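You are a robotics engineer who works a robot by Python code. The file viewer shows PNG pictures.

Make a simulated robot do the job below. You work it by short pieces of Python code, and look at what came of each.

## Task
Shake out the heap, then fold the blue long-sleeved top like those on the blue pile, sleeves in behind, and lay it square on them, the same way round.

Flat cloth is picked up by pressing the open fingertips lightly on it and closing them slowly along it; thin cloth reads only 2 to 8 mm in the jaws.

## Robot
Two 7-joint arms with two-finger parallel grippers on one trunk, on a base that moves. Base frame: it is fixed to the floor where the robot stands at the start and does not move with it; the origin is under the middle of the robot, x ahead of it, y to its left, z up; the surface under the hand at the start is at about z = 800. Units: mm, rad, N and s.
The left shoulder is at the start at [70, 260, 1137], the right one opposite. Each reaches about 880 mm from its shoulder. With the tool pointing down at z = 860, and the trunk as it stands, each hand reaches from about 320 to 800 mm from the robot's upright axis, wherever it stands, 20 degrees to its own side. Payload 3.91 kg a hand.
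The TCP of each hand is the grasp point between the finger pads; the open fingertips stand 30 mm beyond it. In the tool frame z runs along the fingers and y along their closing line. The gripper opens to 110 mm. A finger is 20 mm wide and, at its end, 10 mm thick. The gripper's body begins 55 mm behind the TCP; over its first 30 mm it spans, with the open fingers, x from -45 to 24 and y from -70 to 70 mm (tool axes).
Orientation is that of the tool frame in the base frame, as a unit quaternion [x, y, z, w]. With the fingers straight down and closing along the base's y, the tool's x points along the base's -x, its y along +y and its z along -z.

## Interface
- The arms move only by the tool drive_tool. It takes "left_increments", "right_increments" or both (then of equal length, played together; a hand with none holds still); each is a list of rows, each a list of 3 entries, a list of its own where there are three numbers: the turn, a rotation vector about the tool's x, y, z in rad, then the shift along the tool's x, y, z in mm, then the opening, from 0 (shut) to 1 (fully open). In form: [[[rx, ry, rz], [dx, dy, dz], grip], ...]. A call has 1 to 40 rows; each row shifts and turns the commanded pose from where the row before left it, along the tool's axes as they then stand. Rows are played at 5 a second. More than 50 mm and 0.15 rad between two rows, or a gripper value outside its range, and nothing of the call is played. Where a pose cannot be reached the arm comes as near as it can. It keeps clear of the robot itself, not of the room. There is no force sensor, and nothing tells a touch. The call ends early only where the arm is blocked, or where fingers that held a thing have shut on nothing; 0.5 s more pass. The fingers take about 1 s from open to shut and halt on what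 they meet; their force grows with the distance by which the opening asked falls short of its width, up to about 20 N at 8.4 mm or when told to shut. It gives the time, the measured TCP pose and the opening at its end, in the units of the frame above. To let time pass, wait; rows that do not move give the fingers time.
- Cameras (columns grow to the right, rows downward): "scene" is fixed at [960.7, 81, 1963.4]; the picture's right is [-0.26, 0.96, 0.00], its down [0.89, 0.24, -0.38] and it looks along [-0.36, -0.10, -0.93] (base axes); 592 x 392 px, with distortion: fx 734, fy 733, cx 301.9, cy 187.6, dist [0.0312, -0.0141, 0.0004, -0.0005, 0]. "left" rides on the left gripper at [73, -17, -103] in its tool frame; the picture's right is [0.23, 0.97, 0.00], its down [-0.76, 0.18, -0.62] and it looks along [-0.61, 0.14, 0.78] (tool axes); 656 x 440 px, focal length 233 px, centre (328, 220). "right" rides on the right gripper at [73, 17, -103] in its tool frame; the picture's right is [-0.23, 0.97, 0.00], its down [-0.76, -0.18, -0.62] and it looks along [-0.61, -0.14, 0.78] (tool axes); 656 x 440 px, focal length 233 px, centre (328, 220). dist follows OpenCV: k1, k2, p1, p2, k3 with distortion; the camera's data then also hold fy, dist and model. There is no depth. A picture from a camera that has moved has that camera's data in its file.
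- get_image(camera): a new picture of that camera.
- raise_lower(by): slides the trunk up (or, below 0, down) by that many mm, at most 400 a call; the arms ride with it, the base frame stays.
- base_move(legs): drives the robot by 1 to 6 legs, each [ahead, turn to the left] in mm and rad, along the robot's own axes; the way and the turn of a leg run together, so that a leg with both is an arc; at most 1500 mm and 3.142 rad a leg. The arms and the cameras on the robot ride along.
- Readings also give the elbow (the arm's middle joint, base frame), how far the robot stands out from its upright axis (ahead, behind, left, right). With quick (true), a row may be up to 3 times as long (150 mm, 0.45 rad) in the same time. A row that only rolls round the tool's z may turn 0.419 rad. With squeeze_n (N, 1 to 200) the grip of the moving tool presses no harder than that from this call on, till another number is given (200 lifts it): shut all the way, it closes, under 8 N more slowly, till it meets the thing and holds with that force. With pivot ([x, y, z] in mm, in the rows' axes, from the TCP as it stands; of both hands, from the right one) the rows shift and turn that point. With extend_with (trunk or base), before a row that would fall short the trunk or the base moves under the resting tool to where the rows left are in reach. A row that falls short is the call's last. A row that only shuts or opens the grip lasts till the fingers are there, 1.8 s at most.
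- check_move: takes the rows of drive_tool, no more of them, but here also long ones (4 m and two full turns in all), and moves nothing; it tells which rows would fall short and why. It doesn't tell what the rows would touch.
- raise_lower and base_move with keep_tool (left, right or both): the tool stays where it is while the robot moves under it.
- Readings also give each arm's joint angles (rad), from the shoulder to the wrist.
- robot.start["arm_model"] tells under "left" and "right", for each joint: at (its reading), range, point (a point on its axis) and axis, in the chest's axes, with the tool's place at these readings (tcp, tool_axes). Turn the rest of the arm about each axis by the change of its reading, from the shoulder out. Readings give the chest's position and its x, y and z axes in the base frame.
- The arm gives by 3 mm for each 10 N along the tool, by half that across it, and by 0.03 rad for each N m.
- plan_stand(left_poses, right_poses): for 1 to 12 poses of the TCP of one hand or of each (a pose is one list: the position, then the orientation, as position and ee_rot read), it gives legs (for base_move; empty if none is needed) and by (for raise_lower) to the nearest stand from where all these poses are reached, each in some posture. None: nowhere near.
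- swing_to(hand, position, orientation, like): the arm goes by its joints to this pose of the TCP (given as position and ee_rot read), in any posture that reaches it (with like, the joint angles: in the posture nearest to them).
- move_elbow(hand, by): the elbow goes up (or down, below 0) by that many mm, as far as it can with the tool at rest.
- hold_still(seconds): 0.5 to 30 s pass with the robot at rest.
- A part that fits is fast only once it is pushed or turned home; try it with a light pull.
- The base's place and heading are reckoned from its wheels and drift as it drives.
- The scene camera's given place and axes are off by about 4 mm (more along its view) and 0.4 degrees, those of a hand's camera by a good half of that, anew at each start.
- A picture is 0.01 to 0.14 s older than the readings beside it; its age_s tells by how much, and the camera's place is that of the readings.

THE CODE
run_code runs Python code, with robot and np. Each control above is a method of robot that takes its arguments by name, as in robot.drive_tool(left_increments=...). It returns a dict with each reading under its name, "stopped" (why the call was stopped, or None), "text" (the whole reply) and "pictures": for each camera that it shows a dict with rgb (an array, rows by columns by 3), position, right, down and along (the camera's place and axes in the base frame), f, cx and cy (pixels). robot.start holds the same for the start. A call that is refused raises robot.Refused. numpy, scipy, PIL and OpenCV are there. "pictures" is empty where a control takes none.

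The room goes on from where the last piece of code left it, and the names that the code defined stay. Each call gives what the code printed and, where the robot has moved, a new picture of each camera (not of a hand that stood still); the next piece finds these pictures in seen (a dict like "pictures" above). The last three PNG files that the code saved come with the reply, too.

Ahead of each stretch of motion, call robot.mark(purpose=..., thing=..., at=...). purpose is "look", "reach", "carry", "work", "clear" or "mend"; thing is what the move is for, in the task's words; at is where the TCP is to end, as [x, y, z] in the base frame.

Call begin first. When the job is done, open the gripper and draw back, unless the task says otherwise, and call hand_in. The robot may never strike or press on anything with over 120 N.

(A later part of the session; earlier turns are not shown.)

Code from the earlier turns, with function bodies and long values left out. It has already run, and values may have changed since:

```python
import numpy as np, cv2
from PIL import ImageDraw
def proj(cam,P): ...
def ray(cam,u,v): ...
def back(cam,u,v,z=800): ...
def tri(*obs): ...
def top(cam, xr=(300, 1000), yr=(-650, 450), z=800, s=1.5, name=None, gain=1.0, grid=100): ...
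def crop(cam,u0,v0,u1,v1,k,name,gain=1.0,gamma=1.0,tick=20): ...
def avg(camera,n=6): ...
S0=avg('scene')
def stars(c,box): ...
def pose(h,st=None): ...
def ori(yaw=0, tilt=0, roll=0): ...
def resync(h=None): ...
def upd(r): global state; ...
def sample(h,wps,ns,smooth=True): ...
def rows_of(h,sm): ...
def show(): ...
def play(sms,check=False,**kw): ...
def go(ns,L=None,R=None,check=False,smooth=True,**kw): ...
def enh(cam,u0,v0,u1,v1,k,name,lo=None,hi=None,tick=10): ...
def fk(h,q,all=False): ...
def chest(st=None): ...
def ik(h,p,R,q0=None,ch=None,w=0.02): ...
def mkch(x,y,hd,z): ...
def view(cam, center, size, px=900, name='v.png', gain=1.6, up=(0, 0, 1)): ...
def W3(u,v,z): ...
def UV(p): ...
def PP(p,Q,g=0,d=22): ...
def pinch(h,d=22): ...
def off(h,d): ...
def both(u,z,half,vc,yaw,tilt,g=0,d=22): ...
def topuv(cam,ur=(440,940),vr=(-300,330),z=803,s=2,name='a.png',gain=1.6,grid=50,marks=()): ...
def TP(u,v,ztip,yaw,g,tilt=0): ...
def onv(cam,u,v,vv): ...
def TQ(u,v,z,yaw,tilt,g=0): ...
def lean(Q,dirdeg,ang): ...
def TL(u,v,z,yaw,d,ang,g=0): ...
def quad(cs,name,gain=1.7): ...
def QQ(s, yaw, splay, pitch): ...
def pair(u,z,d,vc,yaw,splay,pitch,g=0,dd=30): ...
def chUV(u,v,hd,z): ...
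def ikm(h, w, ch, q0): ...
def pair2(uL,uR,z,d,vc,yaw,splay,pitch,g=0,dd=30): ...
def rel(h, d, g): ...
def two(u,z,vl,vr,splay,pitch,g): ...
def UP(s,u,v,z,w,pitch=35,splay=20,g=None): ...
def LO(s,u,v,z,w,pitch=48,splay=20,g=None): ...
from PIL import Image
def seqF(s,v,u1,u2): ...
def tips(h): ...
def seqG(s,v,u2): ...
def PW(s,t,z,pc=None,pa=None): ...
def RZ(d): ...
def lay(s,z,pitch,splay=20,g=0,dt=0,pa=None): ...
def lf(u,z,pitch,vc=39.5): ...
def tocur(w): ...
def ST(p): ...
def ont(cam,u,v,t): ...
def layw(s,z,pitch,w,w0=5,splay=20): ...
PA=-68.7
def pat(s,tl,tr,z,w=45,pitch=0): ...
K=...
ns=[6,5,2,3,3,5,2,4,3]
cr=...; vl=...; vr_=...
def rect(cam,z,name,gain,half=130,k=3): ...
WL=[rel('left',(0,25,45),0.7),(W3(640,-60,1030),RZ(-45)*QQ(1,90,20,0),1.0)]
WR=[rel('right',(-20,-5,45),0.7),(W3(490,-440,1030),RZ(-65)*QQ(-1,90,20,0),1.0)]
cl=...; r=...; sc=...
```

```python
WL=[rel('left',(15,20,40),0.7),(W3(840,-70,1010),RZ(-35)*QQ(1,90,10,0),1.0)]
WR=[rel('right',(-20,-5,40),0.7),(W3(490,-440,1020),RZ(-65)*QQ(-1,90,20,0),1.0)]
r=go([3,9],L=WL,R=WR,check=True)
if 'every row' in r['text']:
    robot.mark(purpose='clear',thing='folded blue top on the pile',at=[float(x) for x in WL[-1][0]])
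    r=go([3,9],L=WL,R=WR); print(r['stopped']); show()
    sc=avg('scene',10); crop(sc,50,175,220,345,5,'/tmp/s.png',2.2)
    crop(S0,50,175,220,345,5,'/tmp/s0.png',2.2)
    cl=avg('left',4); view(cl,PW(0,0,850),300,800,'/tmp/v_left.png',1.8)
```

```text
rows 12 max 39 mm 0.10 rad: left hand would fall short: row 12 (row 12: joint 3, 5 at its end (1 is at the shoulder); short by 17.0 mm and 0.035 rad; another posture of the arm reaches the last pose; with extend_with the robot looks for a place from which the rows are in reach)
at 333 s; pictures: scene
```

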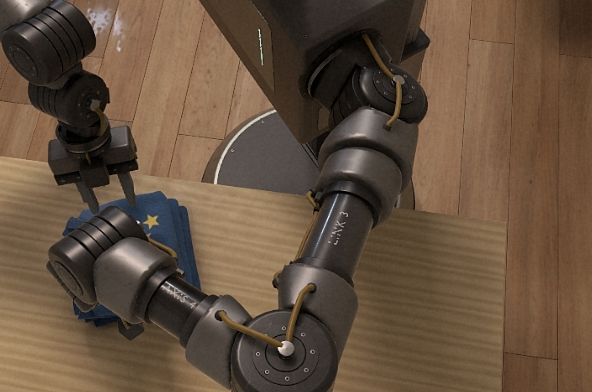

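```python
done=False
for (u,v,z,yaw,sp) in [(840,-90,1000,-60,10),(850,-110,1000,-69,15),(830,-130,1000,-69,20),(800,-150,1000,-69,20)]:
    WL=[rel('left',(15,20,40),0.7),(W3(u,v,z),RZ(yaw)*QQ(1,90,sp,0),1.0)]
    r=go([3,9],L=WL,R=WR,check=True)
    if 'every row' in r['text']:
        robot.mark(purpose='clear',thing='folded blue top on the pile',at=[float(x) for x in WL[-1][0]])
        r=go([3,9],L=WL,R=WR); print(r['stopped']); show(); done=True; break
if done:
    sc=avg('scene',10); crop(sc,50,175,220,345,5,'/tmp/s.png',2.2)
    crop(S0,50,175,220,345,5,'/tmp/s0.png',2.2)
    cl=avg('left',4); view(cl,PW(0,0,850),300,800,'/tmp/v_left.png',1.8)
```

```text
rows 12 max 36 mm 0.04 rad: every row is in reach
None
left [ 844.9   16.6 1000.2] w 109.8 err [ 0.3 -0.1  0.2] rot 0.002 elbow [802.0, 273.0, 1250.0] [2.72, 1.26, -2.49, 2.19, -1.46, 0.49, 0.64]
right [ 541.1 -375.1 1019.6] w 109.4 err [-0.5 -0.5 -0.4] rot 0.006 elbow [340.0, -626.0, 1285.0] [1.98, 0.36, -1.54, 2.31, -1.16, 0.16, 2.34]
t 335.6 base [283.3, -85.0, -0.73] chest [282.1, -84.9, 1137.8]
at 336 s; pictures: scene, right, left, s.png, s0.png, v_left.png
```

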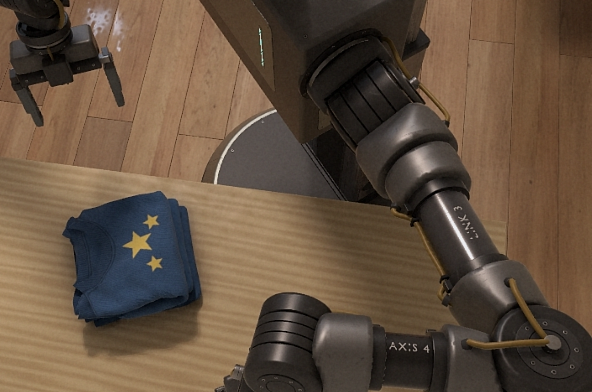

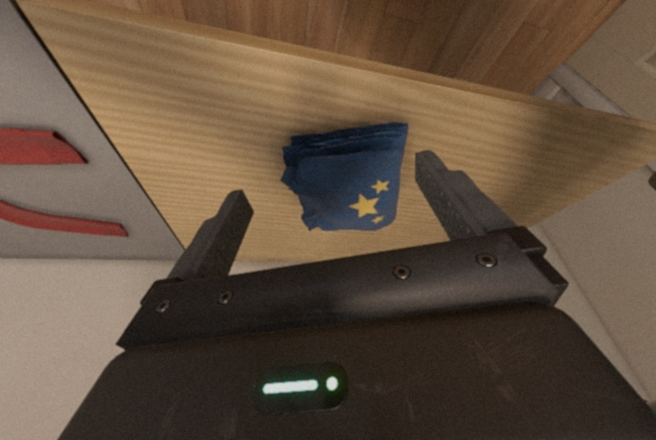

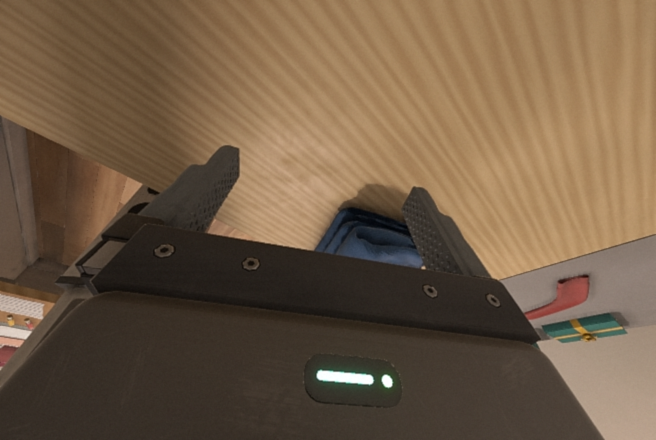

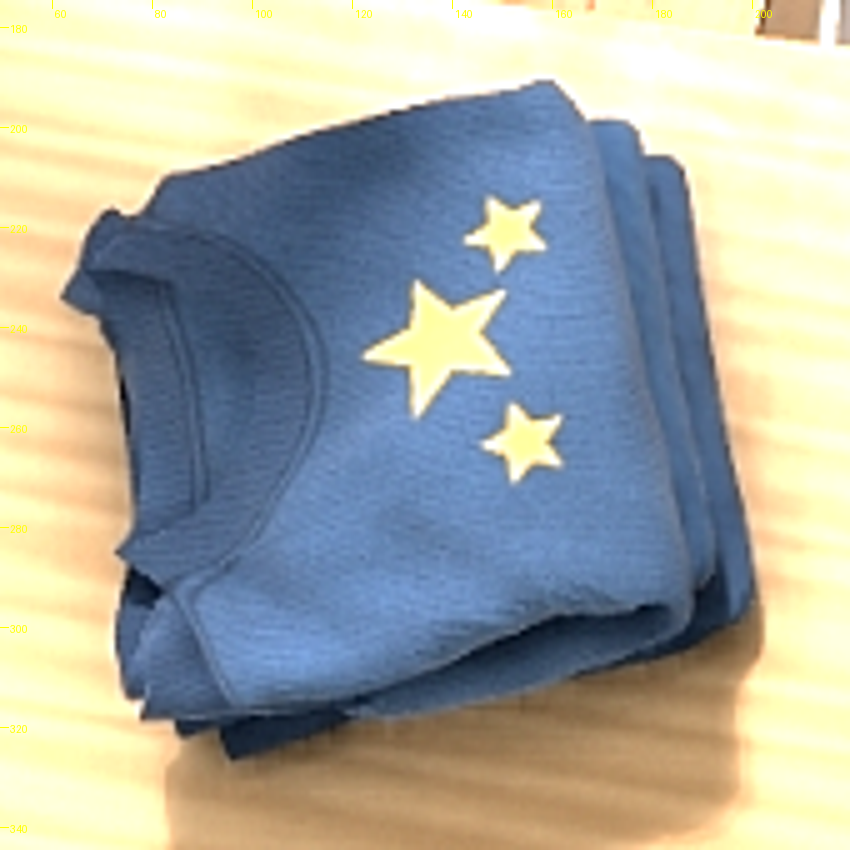

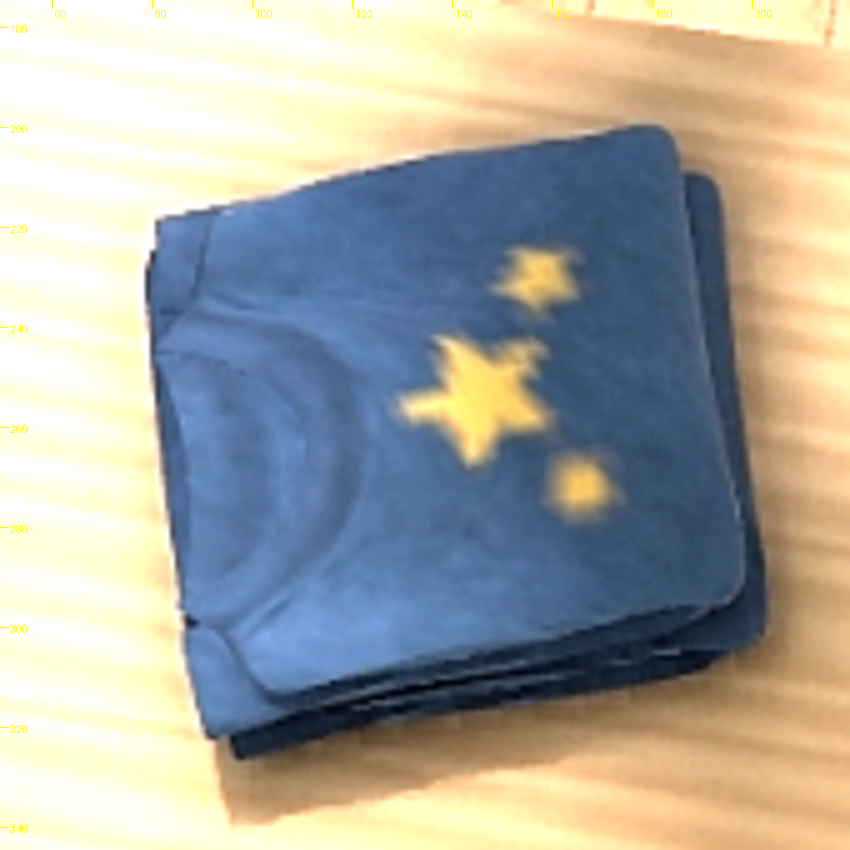

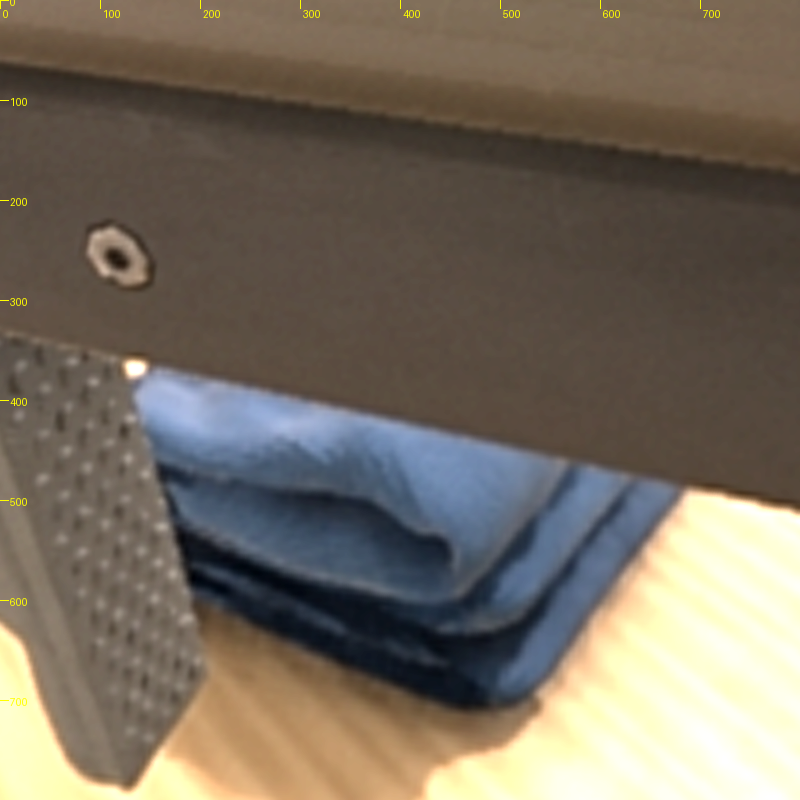

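Request:
hand_in()

```text
Handed in.
```

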